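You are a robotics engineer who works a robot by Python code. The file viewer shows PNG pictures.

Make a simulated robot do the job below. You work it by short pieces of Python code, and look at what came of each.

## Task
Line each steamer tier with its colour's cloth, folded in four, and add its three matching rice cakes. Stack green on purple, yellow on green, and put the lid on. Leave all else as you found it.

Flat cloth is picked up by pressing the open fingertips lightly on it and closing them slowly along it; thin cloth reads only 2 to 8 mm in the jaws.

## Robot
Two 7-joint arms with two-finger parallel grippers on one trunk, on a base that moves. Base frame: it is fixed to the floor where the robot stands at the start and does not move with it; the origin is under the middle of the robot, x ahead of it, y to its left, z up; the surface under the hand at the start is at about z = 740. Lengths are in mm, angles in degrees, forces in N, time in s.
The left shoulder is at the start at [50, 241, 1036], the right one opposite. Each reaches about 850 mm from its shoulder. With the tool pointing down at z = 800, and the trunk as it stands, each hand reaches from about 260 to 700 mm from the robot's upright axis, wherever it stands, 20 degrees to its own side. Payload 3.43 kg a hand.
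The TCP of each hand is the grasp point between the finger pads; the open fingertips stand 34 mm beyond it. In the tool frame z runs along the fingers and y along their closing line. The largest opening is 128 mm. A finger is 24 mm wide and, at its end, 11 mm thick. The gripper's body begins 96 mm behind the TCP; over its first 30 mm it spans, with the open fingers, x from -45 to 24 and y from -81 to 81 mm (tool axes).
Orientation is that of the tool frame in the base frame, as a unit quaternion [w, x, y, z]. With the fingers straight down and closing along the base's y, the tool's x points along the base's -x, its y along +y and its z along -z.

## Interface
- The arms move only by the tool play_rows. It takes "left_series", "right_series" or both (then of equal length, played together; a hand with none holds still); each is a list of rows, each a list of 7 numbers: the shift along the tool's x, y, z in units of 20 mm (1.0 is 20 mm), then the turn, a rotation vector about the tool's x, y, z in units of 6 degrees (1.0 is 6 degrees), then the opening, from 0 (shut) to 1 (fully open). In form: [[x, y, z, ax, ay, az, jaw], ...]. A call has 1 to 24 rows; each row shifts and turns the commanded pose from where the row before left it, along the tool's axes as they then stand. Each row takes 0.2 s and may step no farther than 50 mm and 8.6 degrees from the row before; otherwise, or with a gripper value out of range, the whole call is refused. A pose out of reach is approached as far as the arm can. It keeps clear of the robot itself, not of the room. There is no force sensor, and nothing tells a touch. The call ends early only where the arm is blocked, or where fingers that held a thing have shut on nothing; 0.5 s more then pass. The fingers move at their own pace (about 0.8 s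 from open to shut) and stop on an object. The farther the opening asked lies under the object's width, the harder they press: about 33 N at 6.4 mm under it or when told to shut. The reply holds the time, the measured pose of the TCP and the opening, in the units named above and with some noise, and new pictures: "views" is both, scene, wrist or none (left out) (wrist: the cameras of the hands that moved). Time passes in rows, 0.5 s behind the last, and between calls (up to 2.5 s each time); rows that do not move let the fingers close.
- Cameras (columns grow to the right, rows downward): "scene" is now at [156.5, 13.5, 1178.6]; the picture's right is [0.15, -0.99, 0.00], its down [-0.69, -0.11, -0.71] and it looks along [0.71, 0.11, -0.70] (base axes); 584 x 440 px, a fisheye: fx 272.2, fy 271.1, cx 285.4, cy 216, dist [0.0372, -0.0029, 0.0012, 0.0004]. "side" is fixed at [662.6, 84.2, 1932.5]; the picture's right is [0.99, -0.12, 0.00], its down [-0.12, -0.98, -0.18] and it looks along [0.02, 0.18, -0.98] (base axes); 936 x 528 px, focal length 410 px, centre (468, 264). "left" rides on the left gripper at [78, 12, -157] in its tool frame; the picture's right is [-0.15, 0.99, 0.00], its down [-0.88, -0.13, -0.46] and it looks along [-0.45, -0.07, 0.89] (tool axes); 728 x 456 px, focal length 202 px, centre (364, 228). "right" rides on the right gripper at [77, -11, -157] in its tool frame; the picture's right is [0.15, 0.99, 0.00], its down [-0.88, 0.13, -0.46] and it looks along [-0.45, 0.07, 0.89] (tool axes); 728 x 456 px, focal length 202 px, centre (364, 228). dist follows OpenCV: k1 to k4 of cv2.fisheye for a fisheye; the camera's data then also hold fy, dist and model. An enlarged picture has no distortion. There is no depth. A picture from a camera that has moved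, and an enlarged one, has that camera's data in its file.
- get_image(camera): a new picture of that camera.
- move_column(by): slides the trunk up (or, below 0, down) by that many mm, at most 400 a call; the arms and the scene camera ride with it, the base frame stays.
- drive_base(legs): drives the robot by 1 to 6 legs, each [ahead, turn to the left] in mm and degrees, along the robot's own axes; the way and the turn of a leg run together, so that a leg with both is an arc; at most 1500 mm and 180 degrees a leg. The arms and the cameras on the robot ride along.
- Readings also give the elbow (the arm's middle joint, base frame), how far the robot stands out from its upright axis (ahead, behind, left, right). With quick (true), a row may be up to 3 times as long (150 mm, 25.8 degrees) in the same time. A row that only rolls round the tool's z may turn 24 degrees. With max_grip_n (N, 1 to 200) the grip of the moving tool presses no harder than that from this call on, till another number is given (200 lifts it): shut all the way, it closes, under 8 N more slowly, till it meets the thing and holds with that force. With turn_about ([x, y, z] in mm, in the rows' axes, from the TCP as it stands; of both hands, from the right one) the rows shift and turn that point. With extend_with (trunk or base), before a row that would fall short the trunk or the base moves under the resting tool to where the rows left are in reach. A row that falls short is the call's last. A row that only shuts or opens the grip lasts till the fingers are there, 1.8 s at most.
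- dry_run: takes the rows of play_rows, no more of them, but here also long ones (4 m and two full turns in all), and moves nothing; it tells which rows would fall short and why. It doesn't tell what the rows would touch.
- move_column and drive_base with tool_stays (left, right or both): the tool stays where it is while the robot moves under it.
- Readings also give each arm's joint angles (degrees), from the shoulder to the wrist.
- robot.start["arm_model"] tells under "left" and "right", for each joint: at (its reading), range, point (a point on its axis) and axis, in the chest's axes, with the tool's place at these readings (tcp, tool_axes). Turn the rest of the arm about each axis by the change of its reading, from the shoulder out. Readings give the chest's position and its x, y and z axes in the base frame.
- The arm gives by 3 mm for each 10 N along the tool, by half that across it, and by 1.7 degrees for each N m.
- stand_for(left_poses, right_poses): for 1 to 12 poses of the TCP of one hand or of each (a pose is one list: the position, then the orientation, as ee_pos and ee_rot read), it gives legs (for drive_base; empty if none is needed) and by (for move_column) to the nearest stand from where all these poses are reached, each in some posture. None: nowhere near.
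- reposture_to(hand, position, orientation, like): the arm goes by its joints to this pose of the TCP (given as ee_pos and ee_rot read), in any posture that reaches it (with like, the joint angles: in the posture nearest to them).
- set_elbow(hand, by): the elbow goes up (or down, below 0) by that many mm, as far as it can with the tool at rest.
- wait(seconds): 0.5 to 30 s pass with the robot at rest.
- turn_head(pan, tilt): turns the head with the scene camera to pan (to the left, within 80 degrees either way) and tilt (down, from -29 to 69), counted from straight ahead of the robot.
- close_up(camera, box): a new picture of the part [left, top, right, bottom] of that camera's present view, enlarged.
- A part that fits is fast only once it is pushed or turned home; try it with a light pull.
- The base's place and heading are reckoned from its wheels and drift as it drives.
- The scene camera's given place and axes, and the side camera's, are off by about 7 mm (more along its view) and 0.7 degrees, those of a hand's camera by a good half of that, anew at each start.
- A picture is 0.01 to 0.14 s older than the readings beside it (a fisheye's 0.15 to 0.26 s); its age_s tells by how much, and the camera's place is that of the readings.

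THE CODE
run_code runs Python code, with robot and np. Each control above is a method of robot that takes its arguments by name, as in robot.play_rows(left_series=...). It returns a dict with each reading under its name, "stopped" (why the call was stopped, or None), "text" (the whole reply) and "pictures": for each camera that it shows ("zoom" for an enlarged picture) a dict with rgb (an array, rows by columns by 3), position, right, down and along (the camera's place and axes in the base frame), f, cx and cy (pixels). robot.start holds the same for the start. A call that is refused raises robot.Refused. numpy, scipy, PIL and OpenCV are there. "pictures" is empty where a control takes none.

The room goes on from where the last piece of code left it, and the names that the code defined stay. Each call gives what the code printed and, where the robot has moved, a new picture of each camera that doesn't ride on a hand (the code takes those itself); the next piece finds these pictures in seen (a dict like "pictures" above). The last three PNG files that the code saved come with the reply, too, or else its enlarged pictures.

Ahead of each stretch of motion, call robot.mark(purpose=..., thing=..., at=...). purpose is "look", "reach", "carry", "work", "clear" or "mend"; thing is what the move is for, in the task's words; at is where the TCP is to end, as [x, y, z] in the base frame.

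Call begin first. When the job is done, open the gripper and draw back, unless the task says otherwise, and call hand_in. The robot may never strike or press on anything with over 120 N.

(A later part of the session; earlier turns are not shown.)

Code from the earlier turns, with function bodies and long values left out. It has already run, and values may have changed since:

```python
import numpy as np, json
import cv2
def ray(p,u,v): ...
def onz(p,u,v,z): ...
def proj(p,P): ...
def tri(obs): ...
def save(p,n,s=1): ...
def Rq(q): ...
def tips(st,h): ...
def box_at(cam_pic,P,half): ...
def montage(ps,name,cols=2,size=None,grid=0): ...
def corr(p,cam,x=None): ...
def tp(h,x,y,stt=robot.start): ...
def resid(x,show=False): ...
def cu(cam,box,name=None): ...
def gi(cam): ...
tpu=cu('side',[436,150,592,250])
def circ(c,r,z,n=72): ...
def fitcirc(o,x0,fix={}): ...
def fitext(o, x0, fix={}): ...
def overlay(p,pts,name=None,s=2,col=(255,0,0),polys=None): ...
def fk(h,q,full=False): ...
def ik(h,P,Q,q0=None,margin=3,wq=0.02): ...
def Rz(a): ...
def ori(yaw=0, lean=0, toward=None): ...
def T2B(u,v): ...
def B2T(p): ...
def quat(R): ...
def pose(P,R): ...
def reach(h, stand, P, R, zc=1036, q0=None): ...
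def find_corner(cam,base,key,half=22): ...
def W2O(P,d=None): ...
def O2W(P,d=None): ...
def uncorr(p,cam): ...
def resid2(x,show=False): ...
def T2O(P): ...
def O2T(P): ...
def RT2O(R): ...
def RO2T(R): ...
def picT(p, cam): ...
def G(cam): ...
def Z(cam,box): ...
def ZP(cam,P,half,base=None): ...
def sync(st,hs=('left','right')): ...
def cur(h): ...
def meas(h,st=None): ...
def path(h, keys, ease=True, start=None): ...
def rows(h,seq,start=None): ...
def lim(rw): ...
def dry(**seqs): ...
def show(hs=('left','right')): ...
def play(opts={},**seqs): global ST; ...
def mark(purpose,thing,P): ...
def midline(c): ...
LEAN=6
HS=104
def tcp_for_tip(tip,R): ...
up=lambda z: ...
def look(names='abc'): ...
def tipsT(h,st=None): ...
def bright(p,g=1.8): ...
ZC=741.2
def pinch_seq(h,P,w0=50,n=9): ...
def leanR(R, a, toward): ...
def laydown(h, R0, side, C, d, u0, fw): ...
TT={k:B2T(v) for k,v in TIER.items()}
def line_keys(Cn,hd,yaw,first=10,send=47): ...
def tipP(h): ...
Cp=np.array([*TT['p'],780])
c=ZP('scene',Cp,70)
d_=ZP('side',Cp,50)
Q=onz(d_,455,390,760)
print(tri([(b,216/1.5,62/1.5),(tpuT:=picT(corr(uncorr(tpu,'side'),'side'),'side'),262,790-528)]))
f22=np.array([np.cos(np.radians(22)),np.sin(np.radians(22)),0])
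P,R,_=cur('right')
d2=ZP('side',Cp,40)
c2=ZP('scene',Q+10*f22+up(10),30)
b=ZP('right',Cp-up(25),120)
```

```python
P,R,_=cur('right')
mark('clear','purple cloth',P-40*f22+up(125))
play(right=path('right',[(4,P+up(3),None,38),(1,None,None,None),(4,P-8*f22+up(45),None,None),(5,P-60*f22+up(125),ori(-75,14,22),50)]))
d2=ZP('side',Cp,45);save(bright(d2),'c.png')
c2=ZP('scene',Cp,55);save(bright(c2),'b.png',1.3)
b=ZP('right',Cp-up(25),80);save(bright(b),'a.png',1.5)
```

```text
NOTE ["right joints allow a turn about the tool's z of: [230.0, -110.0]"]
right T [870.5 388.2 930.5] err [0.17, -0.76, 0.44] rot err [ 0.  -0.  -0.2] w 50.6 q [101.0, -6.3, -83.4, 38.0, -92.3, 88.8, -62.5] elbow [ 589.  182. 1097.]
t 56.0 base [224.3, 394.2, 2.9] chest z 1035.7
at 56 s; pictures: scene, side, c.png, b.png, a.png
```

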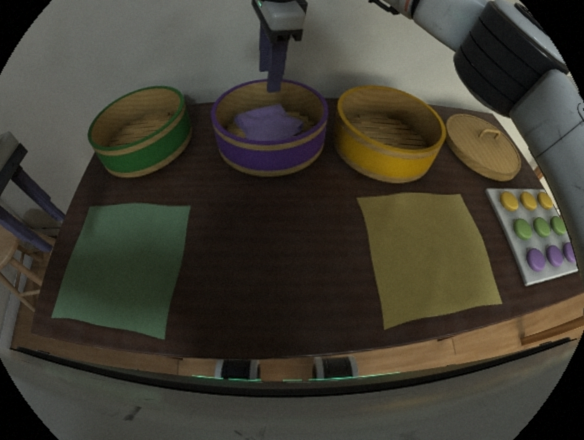

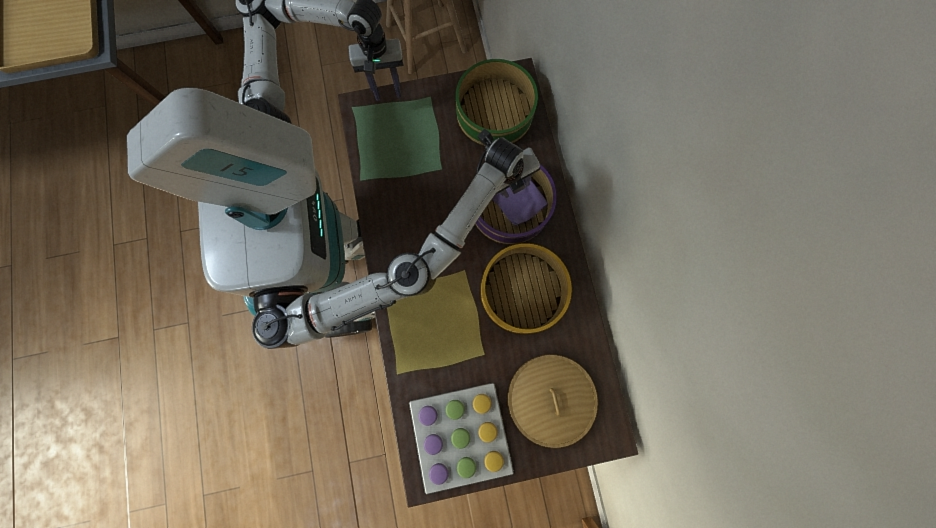

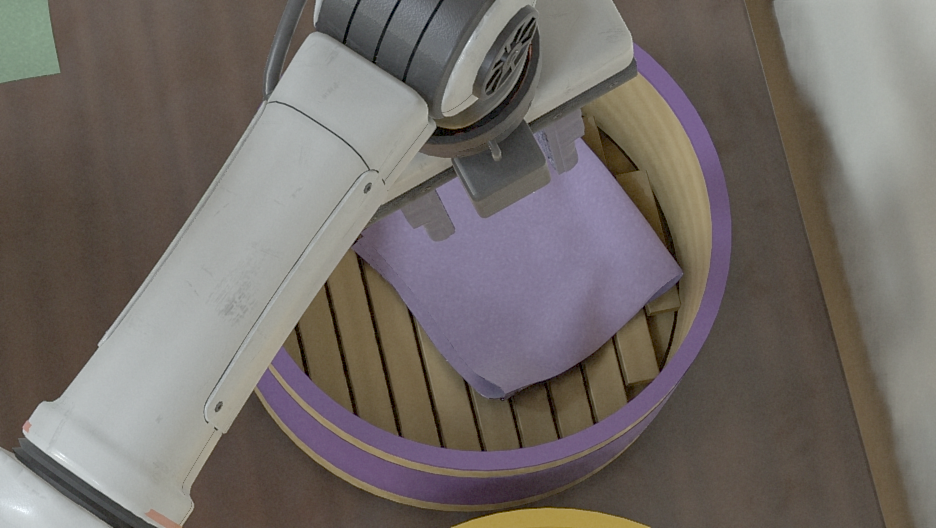

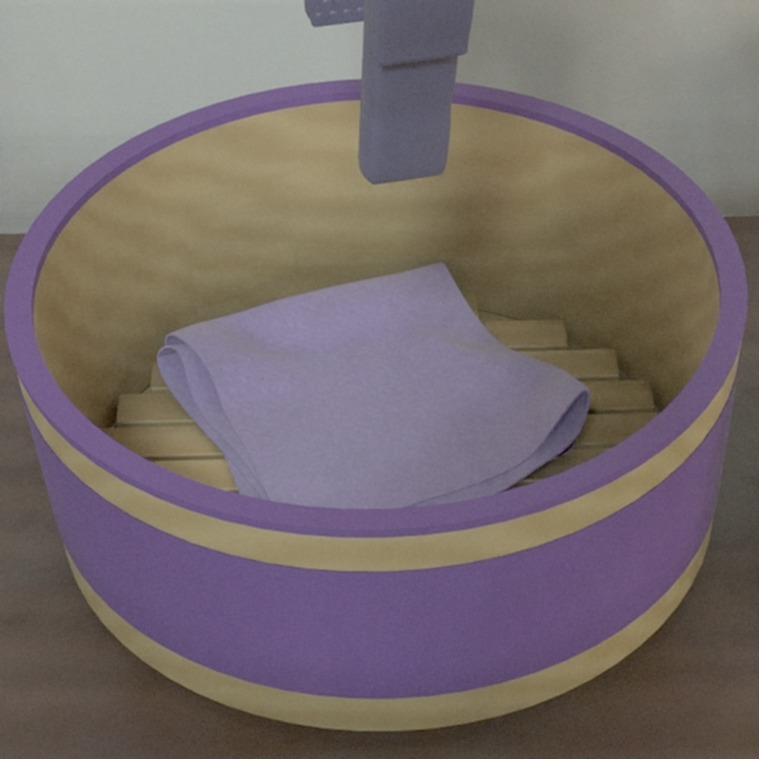

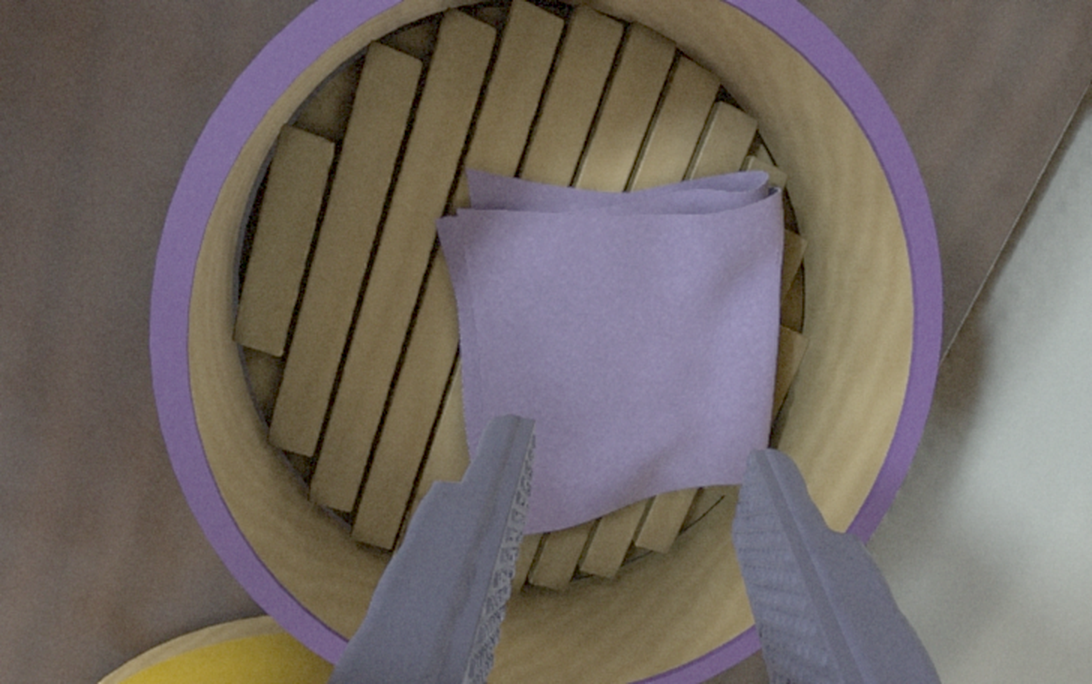

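```python
def pinch_poses(cn):
    C,d,ang=midline(cn)
    RL=ori(90+ang,LEAN,-90+ang);RR=ori(-90+ang,LEAN,90+ang);dz=12*np.sin(np.radians(LEAN))
    return C,d,ang,RL,RR,tcp_for_tip([*(C+HS*d),ZC+dz],RL),tcp_for_tip([*(C-HS*d),ZC+dz],RR)
C,d,ang,RL,RR,PL,PR=pinch_poses('g');print(PL,PR)
sl_=path('left',[(12,PL+up(35),RL,50),(4,PL+up(3),None,None),(2,PL+up(-2.2),None,None)])
sr_=path('right',[(6,[720,460,900],ori(-85,8,50),50),(6,PR+[8,-6,35],RR,50),(4,PR+up(3),None,None),(2,PR+up(-2.2),None,None)])
r=dry(left=sl_,right=sr_)
def fold_seq(h,P0,R0,side,Cto,start=None):
    # lift, bring to Cto (centre of the crease at the top), lay down forward
    Rb=ori(90 if h=='left' else -90,LEAN,-90 if h=='left' else 90);dd=np.array([0,1.]);fw=np.array([1.,0])
    top=tcp_for_tip([*(Cto+side*HS*dd),ZC+116],Rb)
    keys=[(5,P0+(top-P0)*[.1,.1,0]+up(58),None,None),(8,top,Rb,None)]
    for n,du,z,le in((3,25,102,2),(3,62,74,6),(3,100,40,11),(4,132,13,15)):
        R=leanR(Rb,le,180);keys.append((n,tcp_for_tip([*(Cto+side*HS*dd+fw*du),ZC+z],R),R,None))
    return path(h,keys,start=start)
Cto=np.array([530,555.])
fl=fold_seq('left',PL,RL,1,Cto,sl_[-1]);fr=fold_seq('right',PR,RR,-1,Cto,sr_[-1])
r=dry(left=sl_[3::4]+[sl_[-1]]+fl[1::2],right=sr_[3::4]+[sr_[-1]]+fr[1::2])
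for s in (sr_[-1],fr[12],fr[-1]): print(reach('right',(248,383.5,-2.3),s[0],s[1]))
for s in (sl_[-1],fl[12],fl[-1]): print(reach('left',(248,383.5,-2.3),s[0],s[1]))
```

```text
[586.5 791.1 776.3] [575.8 576.3 776.3]
left 18 rows, max step (np.float64(9.4), np.float64(0.0))
right 18 rows, max step (np.float64(40.8), np.float64(2.6))
right hand would fall short: row 12, 13, 14, 15, 16 (row 12: the arm would meet the robot's body; short by 3.0 mm and 0.0 degrees; no clear posture reaches the last pose from here; it does with the tool turned by [10.0, 11.0, 1.0] degrees about the base axes; with extend_with the robot looks for a place from which the rows are in reach)
left 18 rows, max step (np.float64(47.3), np.float64(3.3))
right 18 rows, max step (np.float64(136.2), np.float64(8.7))
right hand would fall short: row 4, 5, 6 (row 4: the arm would meet the robot's body; short by 34.0 mm and 0.0 degrees; another posture of the arm reaches the last pose; with extend_with the robot looks for a place from which the rows are in reach)
(array([  75.,  -20.,  -82.,   77., -107.,   93.,    5.]), np.float64(0.0), 502)
(array([ 95.,   2., -77., 110., -83.,  95.,  17.]), np.float64(0.0), 382)
(array([ 80.,  -2., -80.,  69., -87.,  96., -21.]), np.float64(0.0), 526)
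(array([ 88.,  95., -94., 120., -87.,  83., -67.]), np.float64(0.0), 341)
(array([101.,  85., -78., 140., -69.,  98., -30.]), np.float64(0.0), 248)
(array([ 86.,  59., -89.,  98., -78.,  95., -47.]), np.float64(0.0), 429)
at 56 s; pictures: scene, side
```

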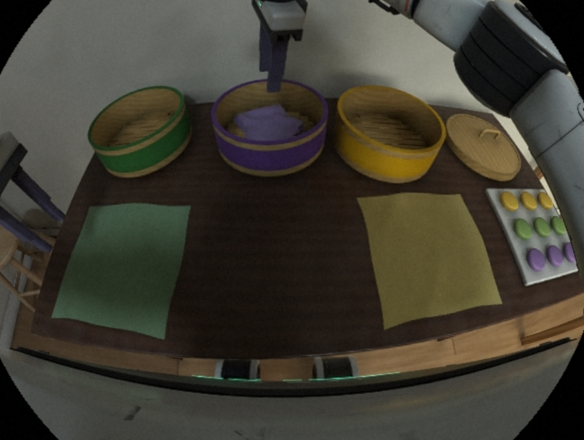

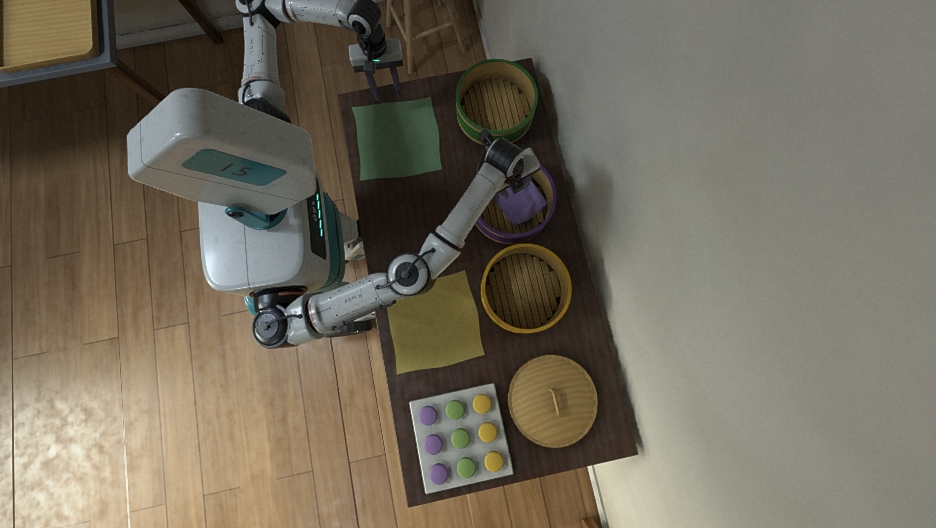

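```python
l_=G('left');r_=G('right')
montage([bright(l_),bright(r_)],'a.png')
lz=Z('left',[460,0,728,170]);save(bright(lz),'b.png',1.5)
rz=Z('right',[0,100,300,456]);save(bright(rz),'c.png',1.5)
```

```text
a.png tile 728 456
at 56 s; pictures: a.png, b.png, c.png
```

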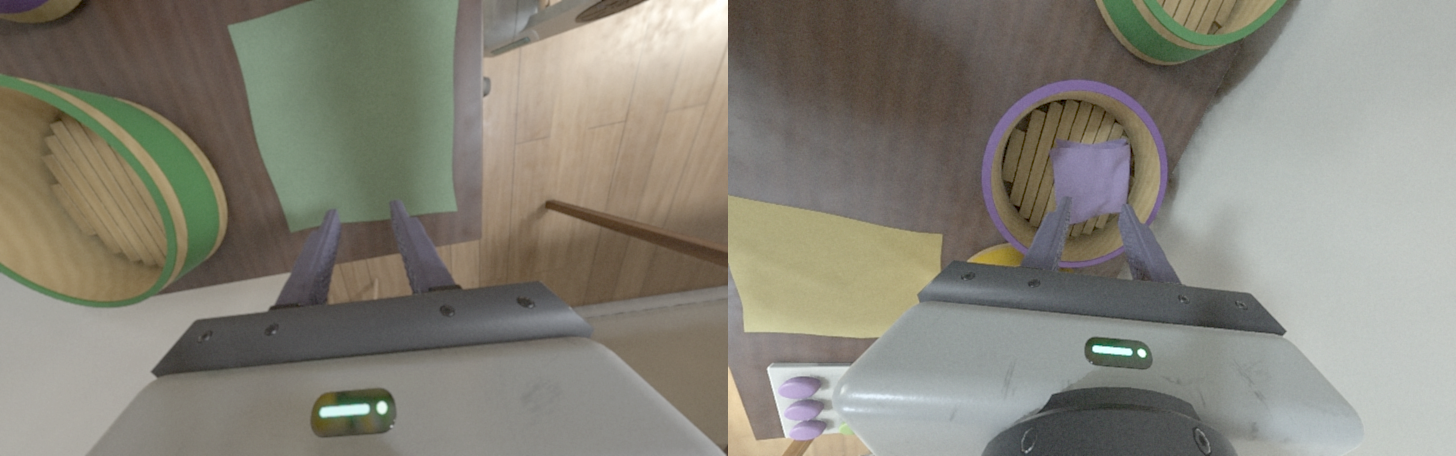

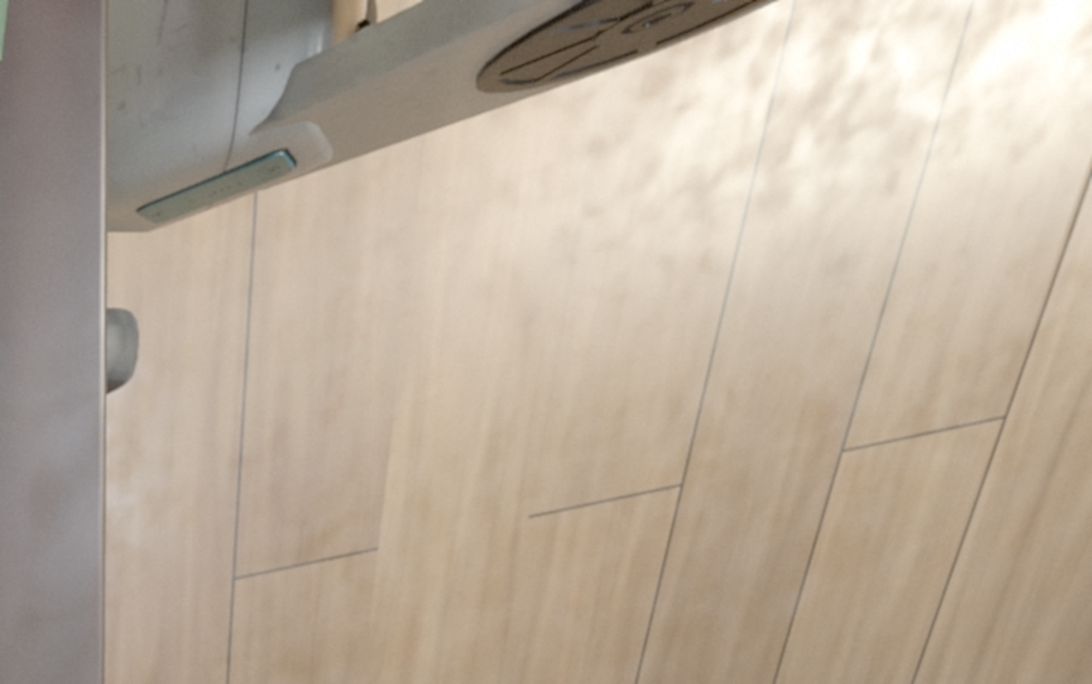

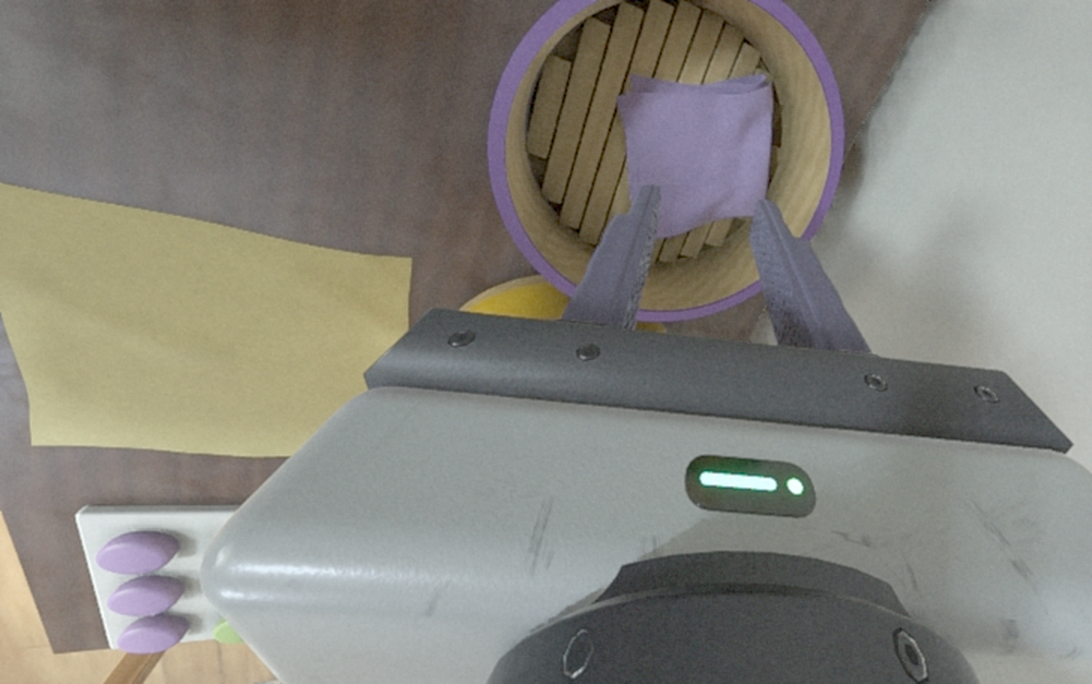

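```python
def pinch_poses(cn,ll=LEAN,lr=LEAN,hl=HS,hr=HS):
    C,d,ang=midline(cn)
    RL=ori(90+ang,ll,-90+ang);RR=ori(-90+ang,lr,90+ang);dz=lambda l:12*np.sin(np.radians(l))
    return C,d,ang,RL,RR,tcp_for_tip([*(C+hl*d),ZC+dz(ll)],RL),tcp_for_tip([*(C-hr*d),ZC+dz(lr)],RR)
def fold_seq(h,P0,R0,side,Cto,le0,hs,start=None):
    Rb=ori(90 if h=='left' else -90,le0,-90 if h=='left' else 90);dd=np.array([0,1.]);fw=np.array([1.,0]);dz=12*np.sin(np.radians(le0))
    top=tcp_for_tip([*(Cto+side*hs*dd),ZC+115+dz],Rb)
    keys=[(5,P0+(top-P0)*[.05,.2,0]+up(58),None,None),(8,top,Rb,None)]
    for n,du,z,le in((3,25,101,2),(3,62,73,6),(3,100,39,11),(4,132,12,15)):
        R=leanR(Rb,le,180);keys.append((n,tcp_for_tip([*(Cto+side*hs*dd+fw*du),ZC+z+dz],R),R,None))
    return path(h,keys,start=start)
for lr in (12,16,20):
    C,d,ang,RL,RR,PL,PR=pinch_poses('g',4,lr)
    sl_=path('left',[(12,PL+up(35),RL,50),(4,PL+up(3),None,None),(2,PL+up(-2.2),None,None)])
    sr_=path('right',[(6,[720,450,900],ori(-85,12,55),50),(6,PR+[8,-6,35],RR,50),(4,PR+up(3),None,None),(2,PR+up(-2.2),None,None)])
    print(lr);r=dry(left=sl_,right=sr_)
    Cto=np.array([535,540.])
    fl=fold_seq('left',PL,RL,1,Cto,4,HS,sl_[-1]);fr=fold_seq('right',PR,RR,-1,Cto,lr,HS,sr_[-1])
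    r=dry(left=sl_[1::2]+fl[1::2],right=sr_[1::2]+fr[1::2])
```

```text
12
left 18 rows, max step (np.float64(9.4), np.float64(0.2))
right 18 rows, max step (np.float64(41.8), np.float64(2.6))
every row is in reach
left 22 rows, max step (np.float64(45.4), np.float64(3.3))
right 22 rows, max step (np.float64(80.4), np.float64(5.1))
every row is in reach
16
left 18 rows, max step (np.float64(9.4), np.float64(0.2))
right 18 rows, max step (np.float64(41.5), np.float64(2.7))
every row is in reach
left 22 rows, max step (np.float64(45.4), np.float64(3.3))
right 22 rows, max step (np.float64(79.8), np.float64(5.1))
every row is in reach
20
left 18 rows, max step (np.float64(9.4), np.float64(0.2))
right 18 rows, max step (np.float64(41.2), np.float64(3.2))
every row is in reach
left 22 rows, max step (np.float64(45.4), np.float64(3.3))
right 22 rows, max step (np.float64(79.2), np.float64(6.0))
every row is in reach
at 56 s; pictures: scene, side
```

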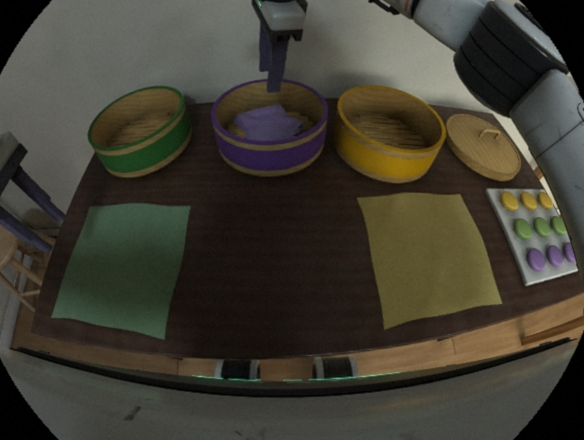

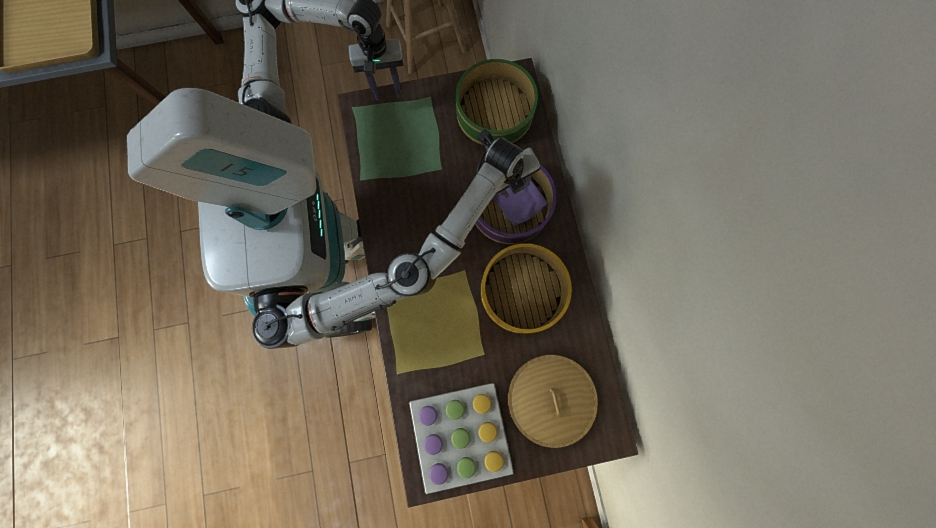

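```python
def rect(p,c,half,z,s=3,polys=None):
    n=int(2*half*s);g=(np.arange(n)+.5)/s-half
    U=c[0]-g[:,None]+0*g[None,:];V=c[1]-g[None,:]+0*g[:,None]
    uv=proj(p,np.stack([U.ravel(),V.ravel(),np.full(U.size,z)],1))-.5
    im=cv2.remap(bright(p),uv[:,0].reshape(n,n).astype(np.float32),uv[:,1].reshape(n,n).astype(np.float32),cv2.INTER_LINEAR)
    for pl in polys or []:
        pl=np.array(pl);xy=np.stack([(c[1]+half-pl[:,1])*s,(c[0]+half-pl[:,0])*s],1)
        cv2.polylines(im,[((xy-.5)*16).round().astype(np.int32)],True,(255,0,0),1,cv2.LINE_AA,4)
    return im
def feet(P,R,w): return [np.array([P+R@np.array([x,s*y,34]) for x,y in((12,w/2),(-12,w/2),(-12,w/2+11),(12,w/2+11))]) for s in(1,-1)]
ims=[]
for cn,ll,lr in(('g',4,12),('y',12,4)):
    C,d,ang,RL,RR,PL,PR=pinch_poses(cn,ll,lr,102,102)
    p=ZP('scene',[*C,741],95);ims.append(rect(p,C,150,741,2.4,feet(PL,RL,50)+feet(PR,RR,50)))
montage(ims,'a.png')
```

```text
a.png tile 720 720
at 56 s; pictures: a.png
```

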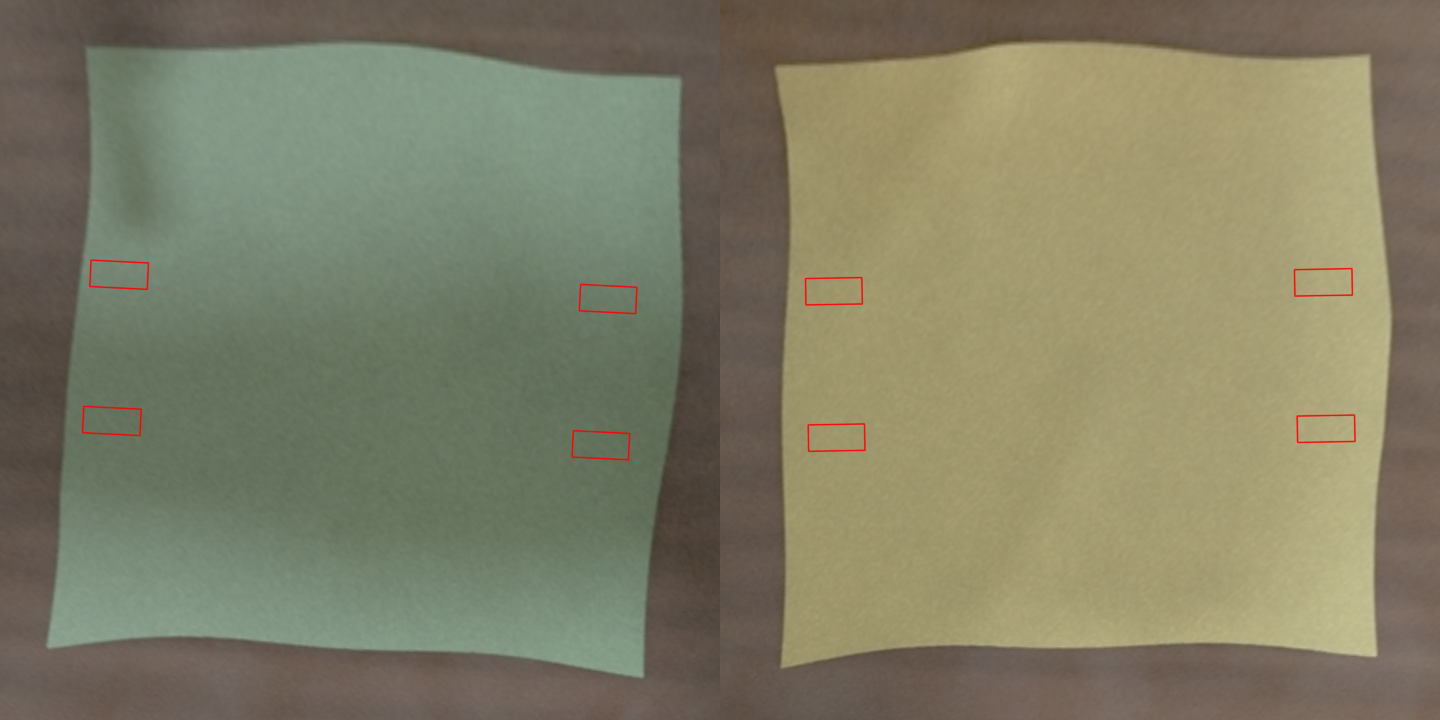

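```python
C,d,ang,RL,RR,PL,PR=pinch_poses('g',4,12,97,106)
sl_=path('left',[(12,PL+up(35),RL,50),(4,PL+up(3),None,None),(2,PL+up(-2.2),None,None)])
sr_=path('right',[(6,[720,450,900],ori(-85,12,55),50),(6,PR+[8,-6,35],RR,50),(4,PR+up(3),None,None),(2,PR+up(-2.2),None,None)])
mark('reach','green cloth',PL)
ok=play(left=sl_,right=sr_)
errs=[meas(h)[0][2]-cur(h)[0][2] for h in('left','right')]
if ok and min(errs)>1.0 and max(errs)<3.8:
    mark('work','green cloth',PL)
    play(left=pinch_seq('left',PL+up(-2.2))[2:],right=pinch_seq('right',PR+up(-2.2))[2:])
a=ZP('left',PL-up(34),80);b=ZP('right',PR-up(34),80)
montage([bright(a),bright(b)],'a.png')
c=ZP('scene',[*C,741],95);save(bright(c),'b.png',1.3)
```

```text
NOTE ["left joints allow a turn about the tool's z of: [110.0, -230.0]", "right joints allow a turn about the tool's z of: [160.0, -180.0]"]
left T [586.2 782.8 775.9] err [0.17, -0.15, 2.15] rot err [ 0.3  0.1 -0.2] w 49.9 q [93.9, 93.8, -98.8, 121.8, -89.4, 84.4, -62.8] elbow [ 319.  933. 1033.]
right T [575.  570.5 777.3] err [-0.48, -0.34, 2.55] rot err [ 0.4 -0.   0. ] w 49.3 q [85.7, -13.5, -91.5, 85.2, -96.1, 77.0, 9.5] elbow [ 586.  220. 1013.]
t 60.3 base [224.3, 394.2, 2.9] chest z 1035.8
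NOTE ["left joints allow a turn about the tool's z of: [110.0, -230.0]", "right joints allow a turn about the tool's z of: [160.0, -180.0]"]
left T [586.7 782.9 775.9] err [0.67, -0.09, 2.15] rot err [ 0.2 -0.3 -0.3] w 1.9 q [93.7, 94.0, -98.5, 121.9, -89.5, 84.1, -63.0] elbow [ 318.  933. 1033.]
right T [575.5 570.5 777.3] err [-0.07, -0.27, 2.55] rot err [ 0.4 -0.   0. ] w 1.9 q [85.8, -13.5, -91.5, 85.2, -96.1, 77.0, 9.4] elbow [ 586.  220. 1013.]
t 65.5 base [224.3, 394.2, 2.9] chest z 1035.7
a.png tile 728 456
at 66 s; pictures: scene, side, a.png, b.png
```

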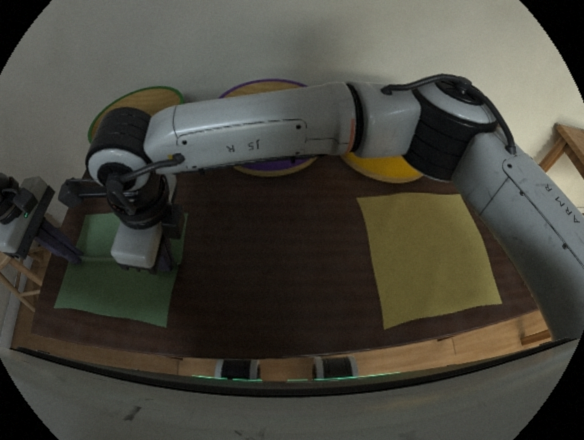

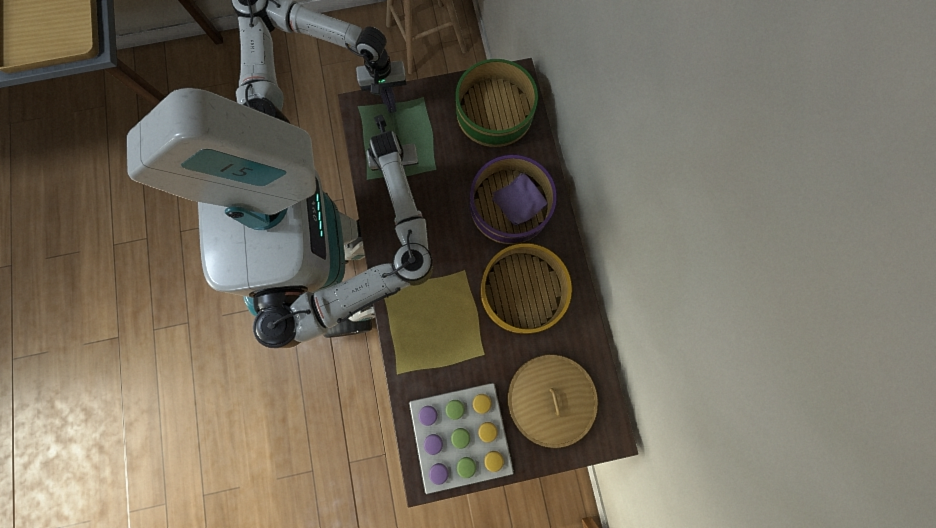

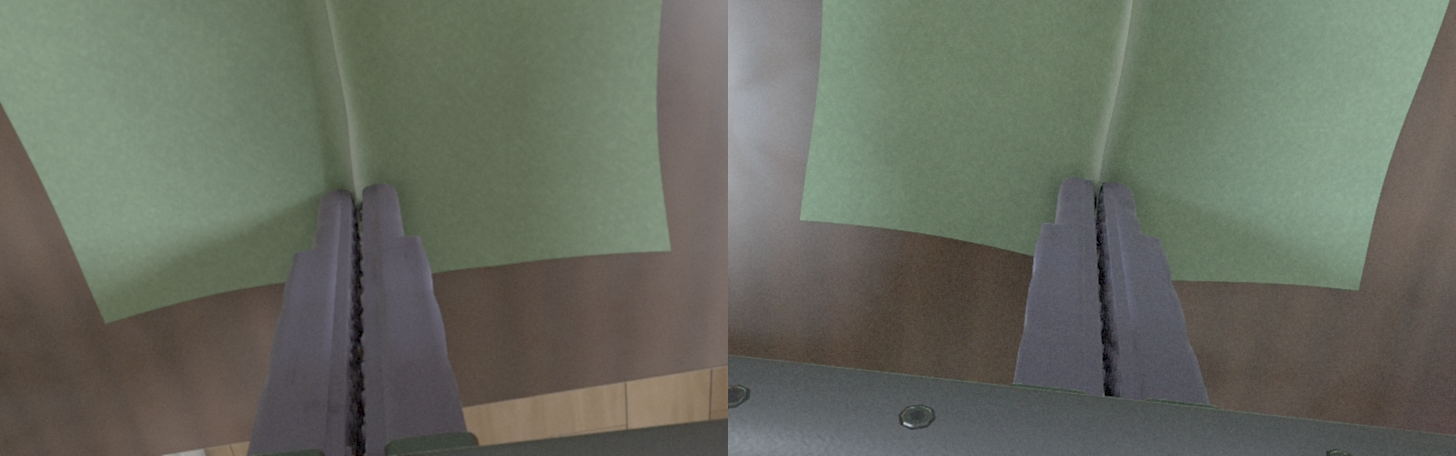

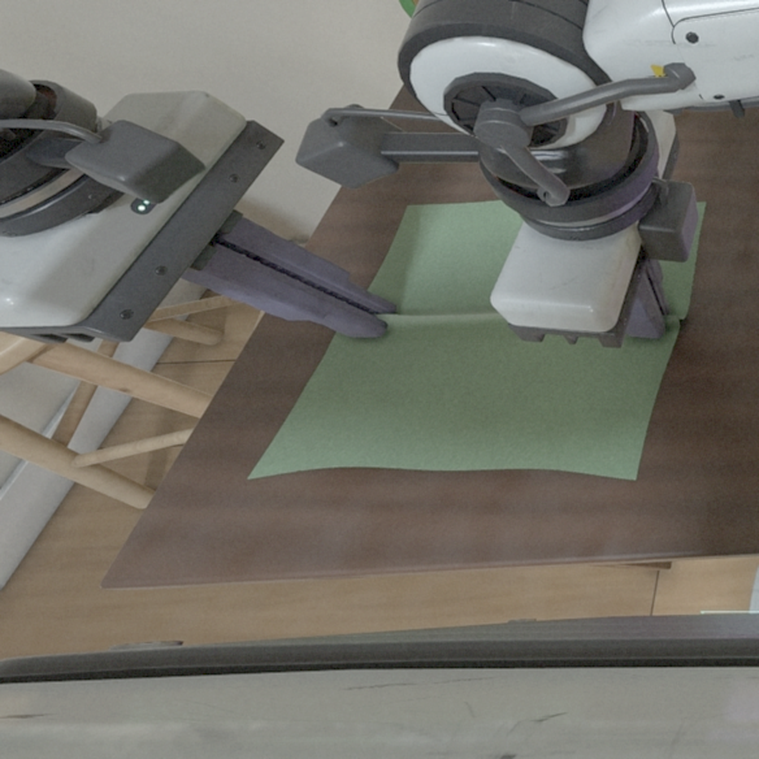

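```python
def fold_seq(h,side,Cto,le0,hs):
    P0=cur(h)[0]+up(2.2)
    Rb=ori(90 if h=='left' else -90,le0,-90 if h=='left' else 90);dd=np.array([0,1.]);fw=np.array([1.,0]);dz=12*np.sin(np.radians(le0))
    top=tcp_for_tip([*(Cto+side*hs*dd),ZC+115+dz],Rb)
    keys=[(5,P0+(top-P0)*[.03,.03,0]+up(58),None,None),(4,P0+(top-P0)*[.3,.3,0]+up(110),None,None),(5,top,Rb,None)]
    for n,du,z,le in((3,25,101,2),(3,62,73,6),(3,100,39,11),(4,132,12,15)):
        R=leanR(Rb,le,180);keys.append((n,tcp_for_tip([*(Cto+side*hs*dd+fw*du),ZC+z+dz],R),R,None))
    return path(h,keys)
Cto=np.array([538,595.])
fl=fold_seq('left',1,Cto,4,97);fr=fold_seq('right',-1,Cto,12,106)
print([round(np.linalg.norm(a_[0]+34*a_[1][:,2]-b_[0]-34*b_[1][:,2]),1) for a_,b_ in zip(fl,fr)])
r=dry(left=fl,right=fr)
if 'every row is in reach' in r['text']:
    mark('work','green cloth',fl[-1][0]);play(left=fl[:14],right=fr[:14]) and play(left=fl[14:],right=fr[14:])
c=ZP('scene',[610,595,741],95);save(bright(c),'b.png',1.3)
montage([bright(G('left')),bright(G('right'))],'a.png')
```

```text
[np.float64(203.0), np.float64(203.0), np.float64(203.0), np.float64(203.0), np.float64(203.0), np.float64(203.0), np.float64(203.0), np.float64(203.0), np.float64(203.0), np.float64(202.9), np.float64(202.9), np.float64(203.0), np.float64(203.0), np.float64(203.0), np.float64(203.0), np.float64(203.0), np.float64(203.0), np.float64(203.0), np.float64(203.0), np.float64(203.0), np.float64(203.0), np.float64(203.0), np.float64(203.0), np.float64(203.0), np.float64(203.0), np.float64(203.0), np.float64(203.0)]
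left 24 rows, max step (np.float64(30.0), np.float64(2.8))
right 24 rows, max step (np.float64(30.0), np.float64(2.8))
every row is in reach
NOTE ["left joints allow a turn about the tool's z of: [130.0, -200.0]", "right joints allow a turn about the tool's z of: [160.0, -180.0]"]
left T [538.  694.5 891. ] err [0.04, 0.09, 0.05] rot err [ 0.1 -0.2 -0.2] w 1.9 q [102.5, 88.1, -80.5, 136.7, -71.1, 101.3, -36.6] elbow [ 348.  930. 1045.]
right T [538.9 481.2 892.1] err [0.93, -0.75, 0.15] rot err [ 0.   0.1 -0.1] w 1.9 q [95.3, 1.0, -78.1, 107.0, -84.3, 88.2, 14.7] elbow [ 596.  142. 1069.]
t 68.8 base [224.3, 394.2, 2.9] chest z 1035.7
NOTE ["left joints allow a turn about the tool's z of: [120.0, -220.0]", "right joints allow a turn about the tool's z of: [200.0, -140.0]"]
left T [679.1 694.3 786.1] err [0.34, -0.02, -0.7] rot err [ 0.  -0.3 -0. ] w 1.9 q [90.3, 60.4, -94.4, 95.1, -78.2, 95.2, -52.3] elbow [ 489.  875. 1036.]
right T [678.6 481.5 788. ] err [0.04, -0.43, 0.18] rot err [-0.2 -0.1  0.1] w 1.9 q [82.6, -4.1, -83.6, 64.0, -81.3, 88.4, -23.4] elbow [594. 170. 999.]
t 71.9 base [224.3, 394.2, 2.9] chest z 1036.5
a.png tile 728 456
at 72 s; pictures: scene, side, b.png, a.png
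```

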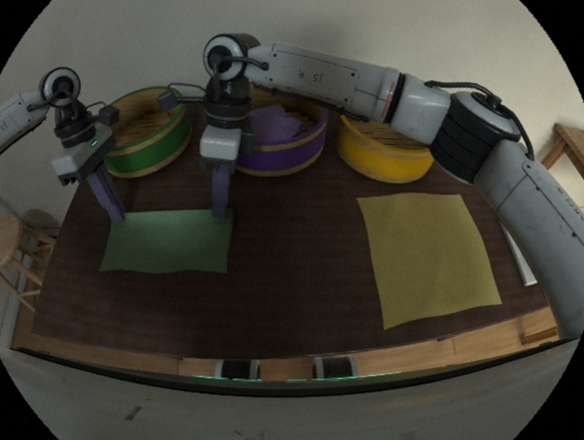

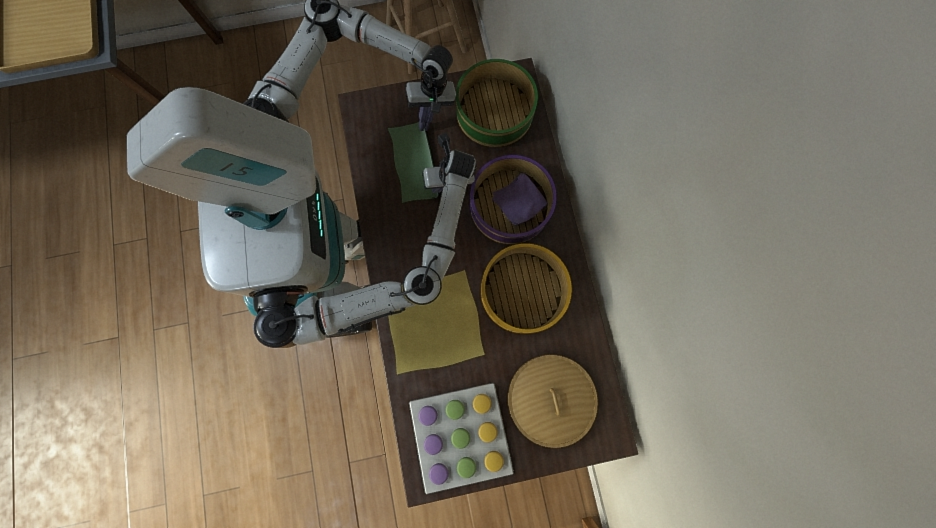

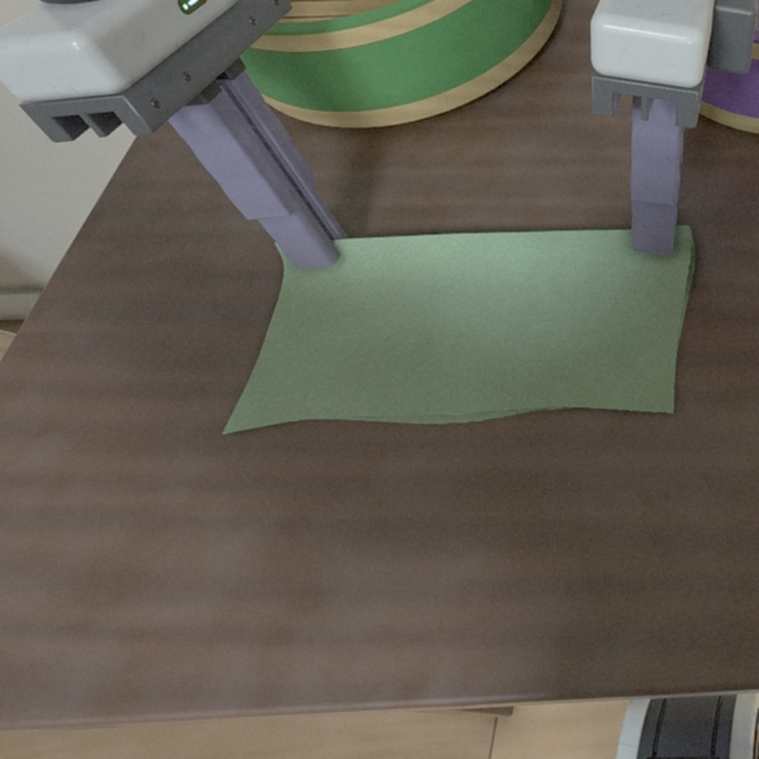

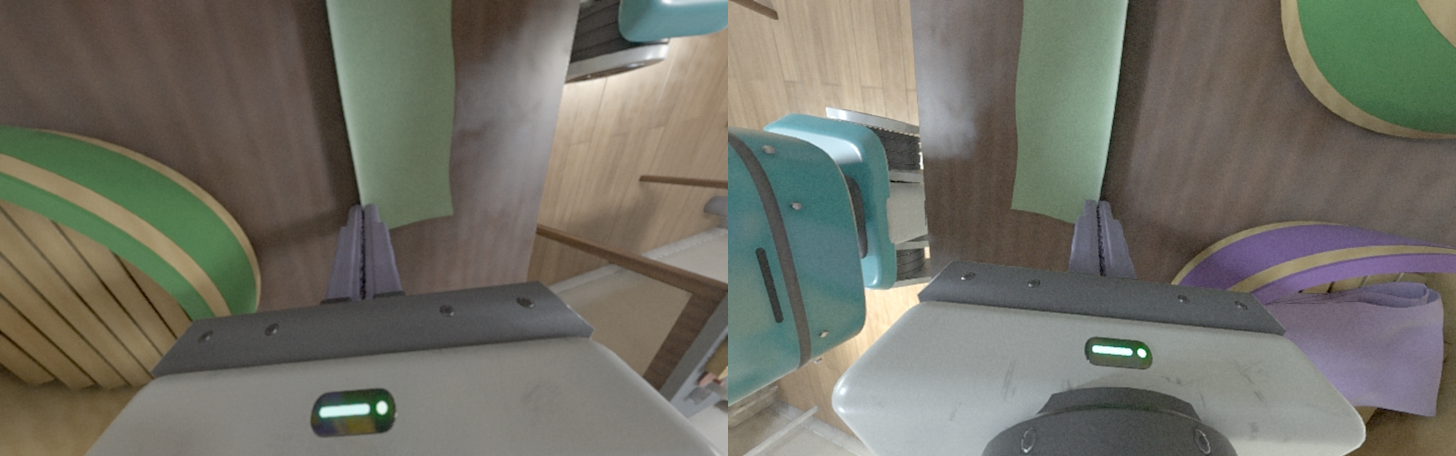

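```python
HIP=[Z('left',[520,0,728,130]),Z('right',[0,90,240,330])];HIPF=[G('left'),G('right')]
Pl,Rl,_=cur('left');Pr,Rr,_=cur('right')
sl_=path('left',[(4,Pl+[0,0,1],None,44),(1,None,None,None),(4,Pl+[4,0,45],Rz(-8)@Rl,None)])
sr_=path('right',[(4,Pr+[0,0,1],None,44),(1,None,None,None),(4,Pr+[2,-8,48],None,None)])
mark('clear','green cloth',sl_[-1][0])
play(left=sl_,right=sr_)
c=ZP('scene',[620,595,741],90)
save(rect(c,[620,595],150,743,3),'a.png')
montage([bright(HIP[0]),bright(HIP[1])],'b.png')
```

```text
NOTE ["left joints allow a turn about the tool's z of: [110.0, -230.0]", "right joints allow a turn about the tool's z of: [200.0, -150.0]"]
left T [683.2 694.6 831.7] err [0.38, 0.21, -0.1] rot err [ 0.  -0.1  0.2] w 44.0 q [96.7, 58.6, -94.7, 93.9, -75.5, 101.6, -58.6] elbow [ 495.  870. 1054.]
right T [680.7 473.6 836. ] err [0.12, -0.35, 0.18] rot err [-0.2 -0.1  0.1] w 44.0 q [87.1, -3.0, -80.6, 65.1, -78.4, 92.6, -21.9] elbow [ 596.  165. 1023.]
t 75.0 base [224.3, 394.2, 2.9] chest z 1035.0
b.png tile 728 456
at 75 s; pictures: scene, side, a.png, b.png
```

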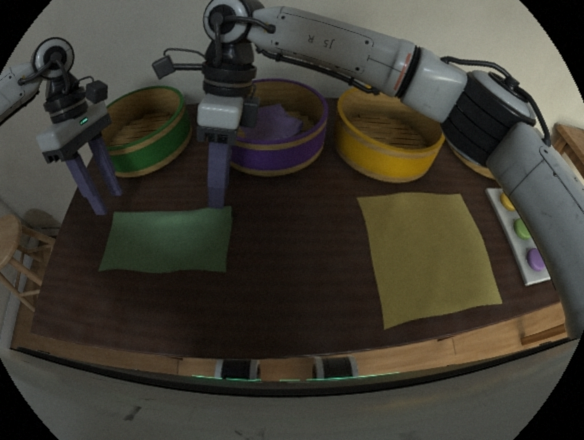

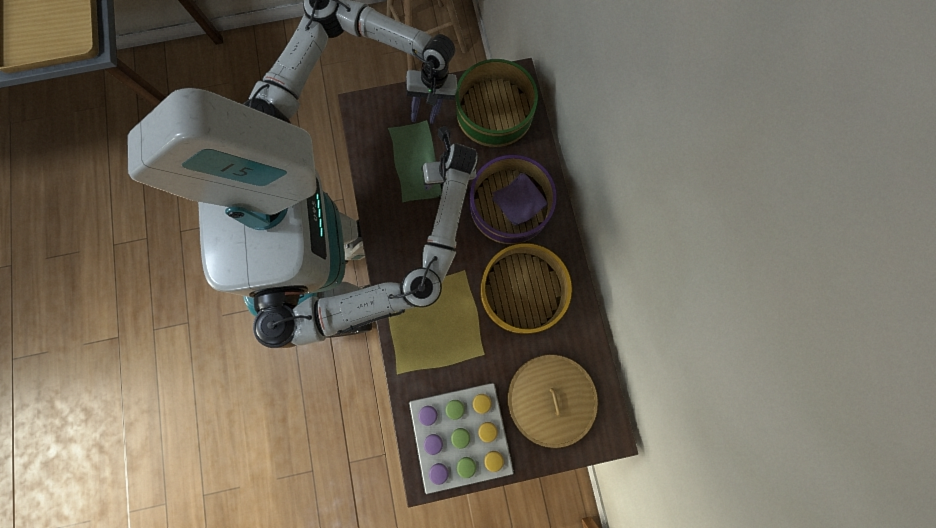

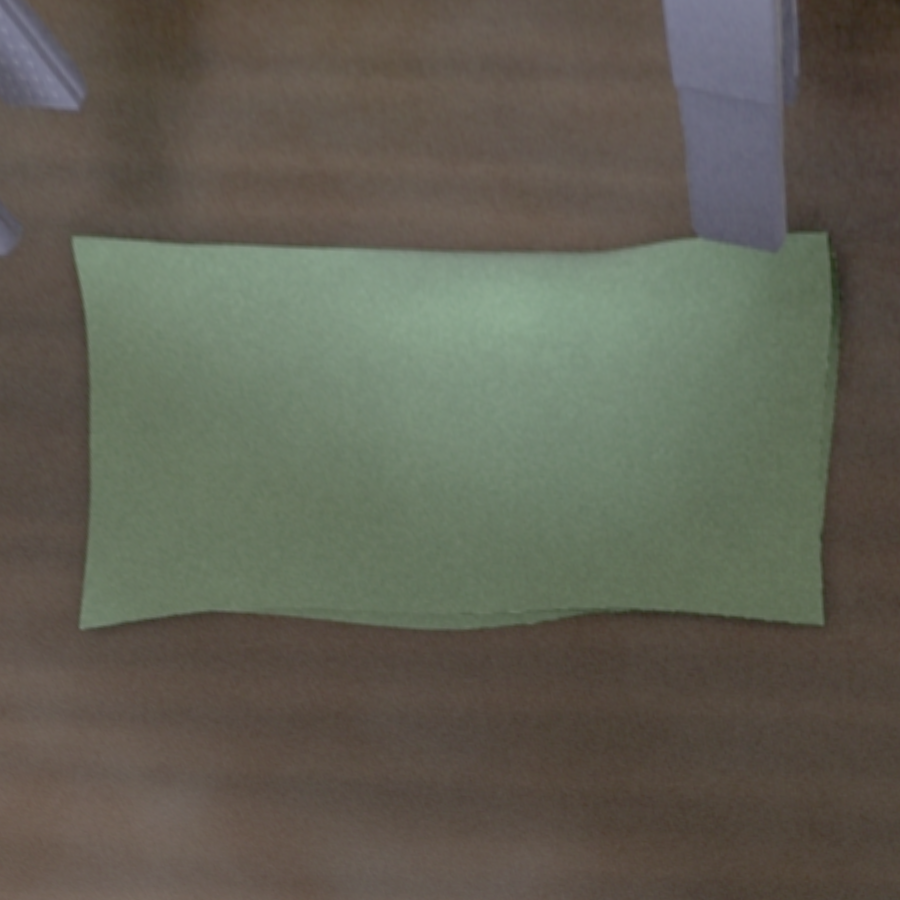

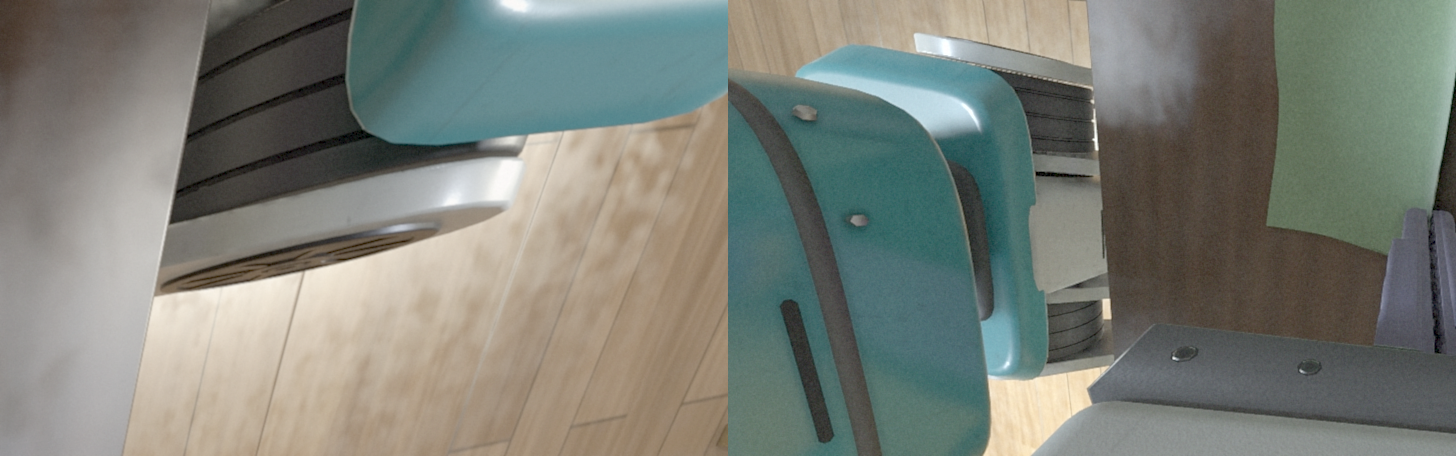

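```python
PS=np.array([623.,592.5,775.9])
Cy,dy,angy,RLy,RRy,PLy,PRy=pinch_poses('y',12,4,100,106)
sr_=path('right',[(5,[660,380,860],None,None),(15,PRy+[10,10,85],RRy,50)])
sl_=path('left',[(15,PS+[0,3,25],ori(0),56),(3,PS+up(2),None,None),(2,PS+up(-2.2),None,None)])
r=dry(left=sl_,right=sr_)
mark('reach','green cloth',PS)
ok=play(left=sl_,right=sr_)
e=meas('left')[0][2]-cur('left')[0][2]
if ok and 1<e<3.8:
    mark('work','green cloth',PS)
    play(left=pinch_seq('left',PS+up(-2.2),56,10)[2:])
c=ZP('scene',PS-up(34),80);save(bright(c),'b.png',1.3)
b=ZP('left',PS-up(34),90);save(bright(b),'a.png',1.3)
```

```text
left 20 rows, max step (np.float64(10.6), np.float64(7.8))
right 20 rows, max step (np.float64(30.7), np.float64(1.6))
every row is in reach
NOTE ["left joints allow a turn about the tool's z of: [60.0, -280.0]", "right joints allow a turn about the tool's z of: [220.0, -110.0]"]
left T [623.5 592.8 775.5] err [0.5, 0.31, 1.8] rot err [0.  0.  0.1] w 54.1 q [87.4, 57.7, -92.9, 124.6, -94.0, 86.7, -110.4] elbow [ 500.  866. 1030.]
right T [593.8   4.3 861.4] err [0.73, -0.67, 0.45] rot err [ 0.1  0.2 -0.2] w 49.9 q [80.9, 80.7, -68.8, 117.9, -81.9, 99.2, -55.3] elbow [ 343. -165. 1036.]
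t 79.8 base [224.3, 394.2, 2.9] chest z 1039.4
NOTE ["left joints allow a turn about the tool's z of: [60.0, -280.0]"]
left T [623.5 592.9 775.6] err [0.5, 0.41, 1.9] rot err [-0.1 -0.3  0.1] w 11.2 q [87.3, 57.9, -92.7, 124.9, -94.3, 86.5, -110.3] elbow [ 499.  867. 1030.]
t 85.1 base [224.3, 394.2, 2.9] chest z 1039.3
at 85 s; pictures: scene, side, b.png, a.png
```

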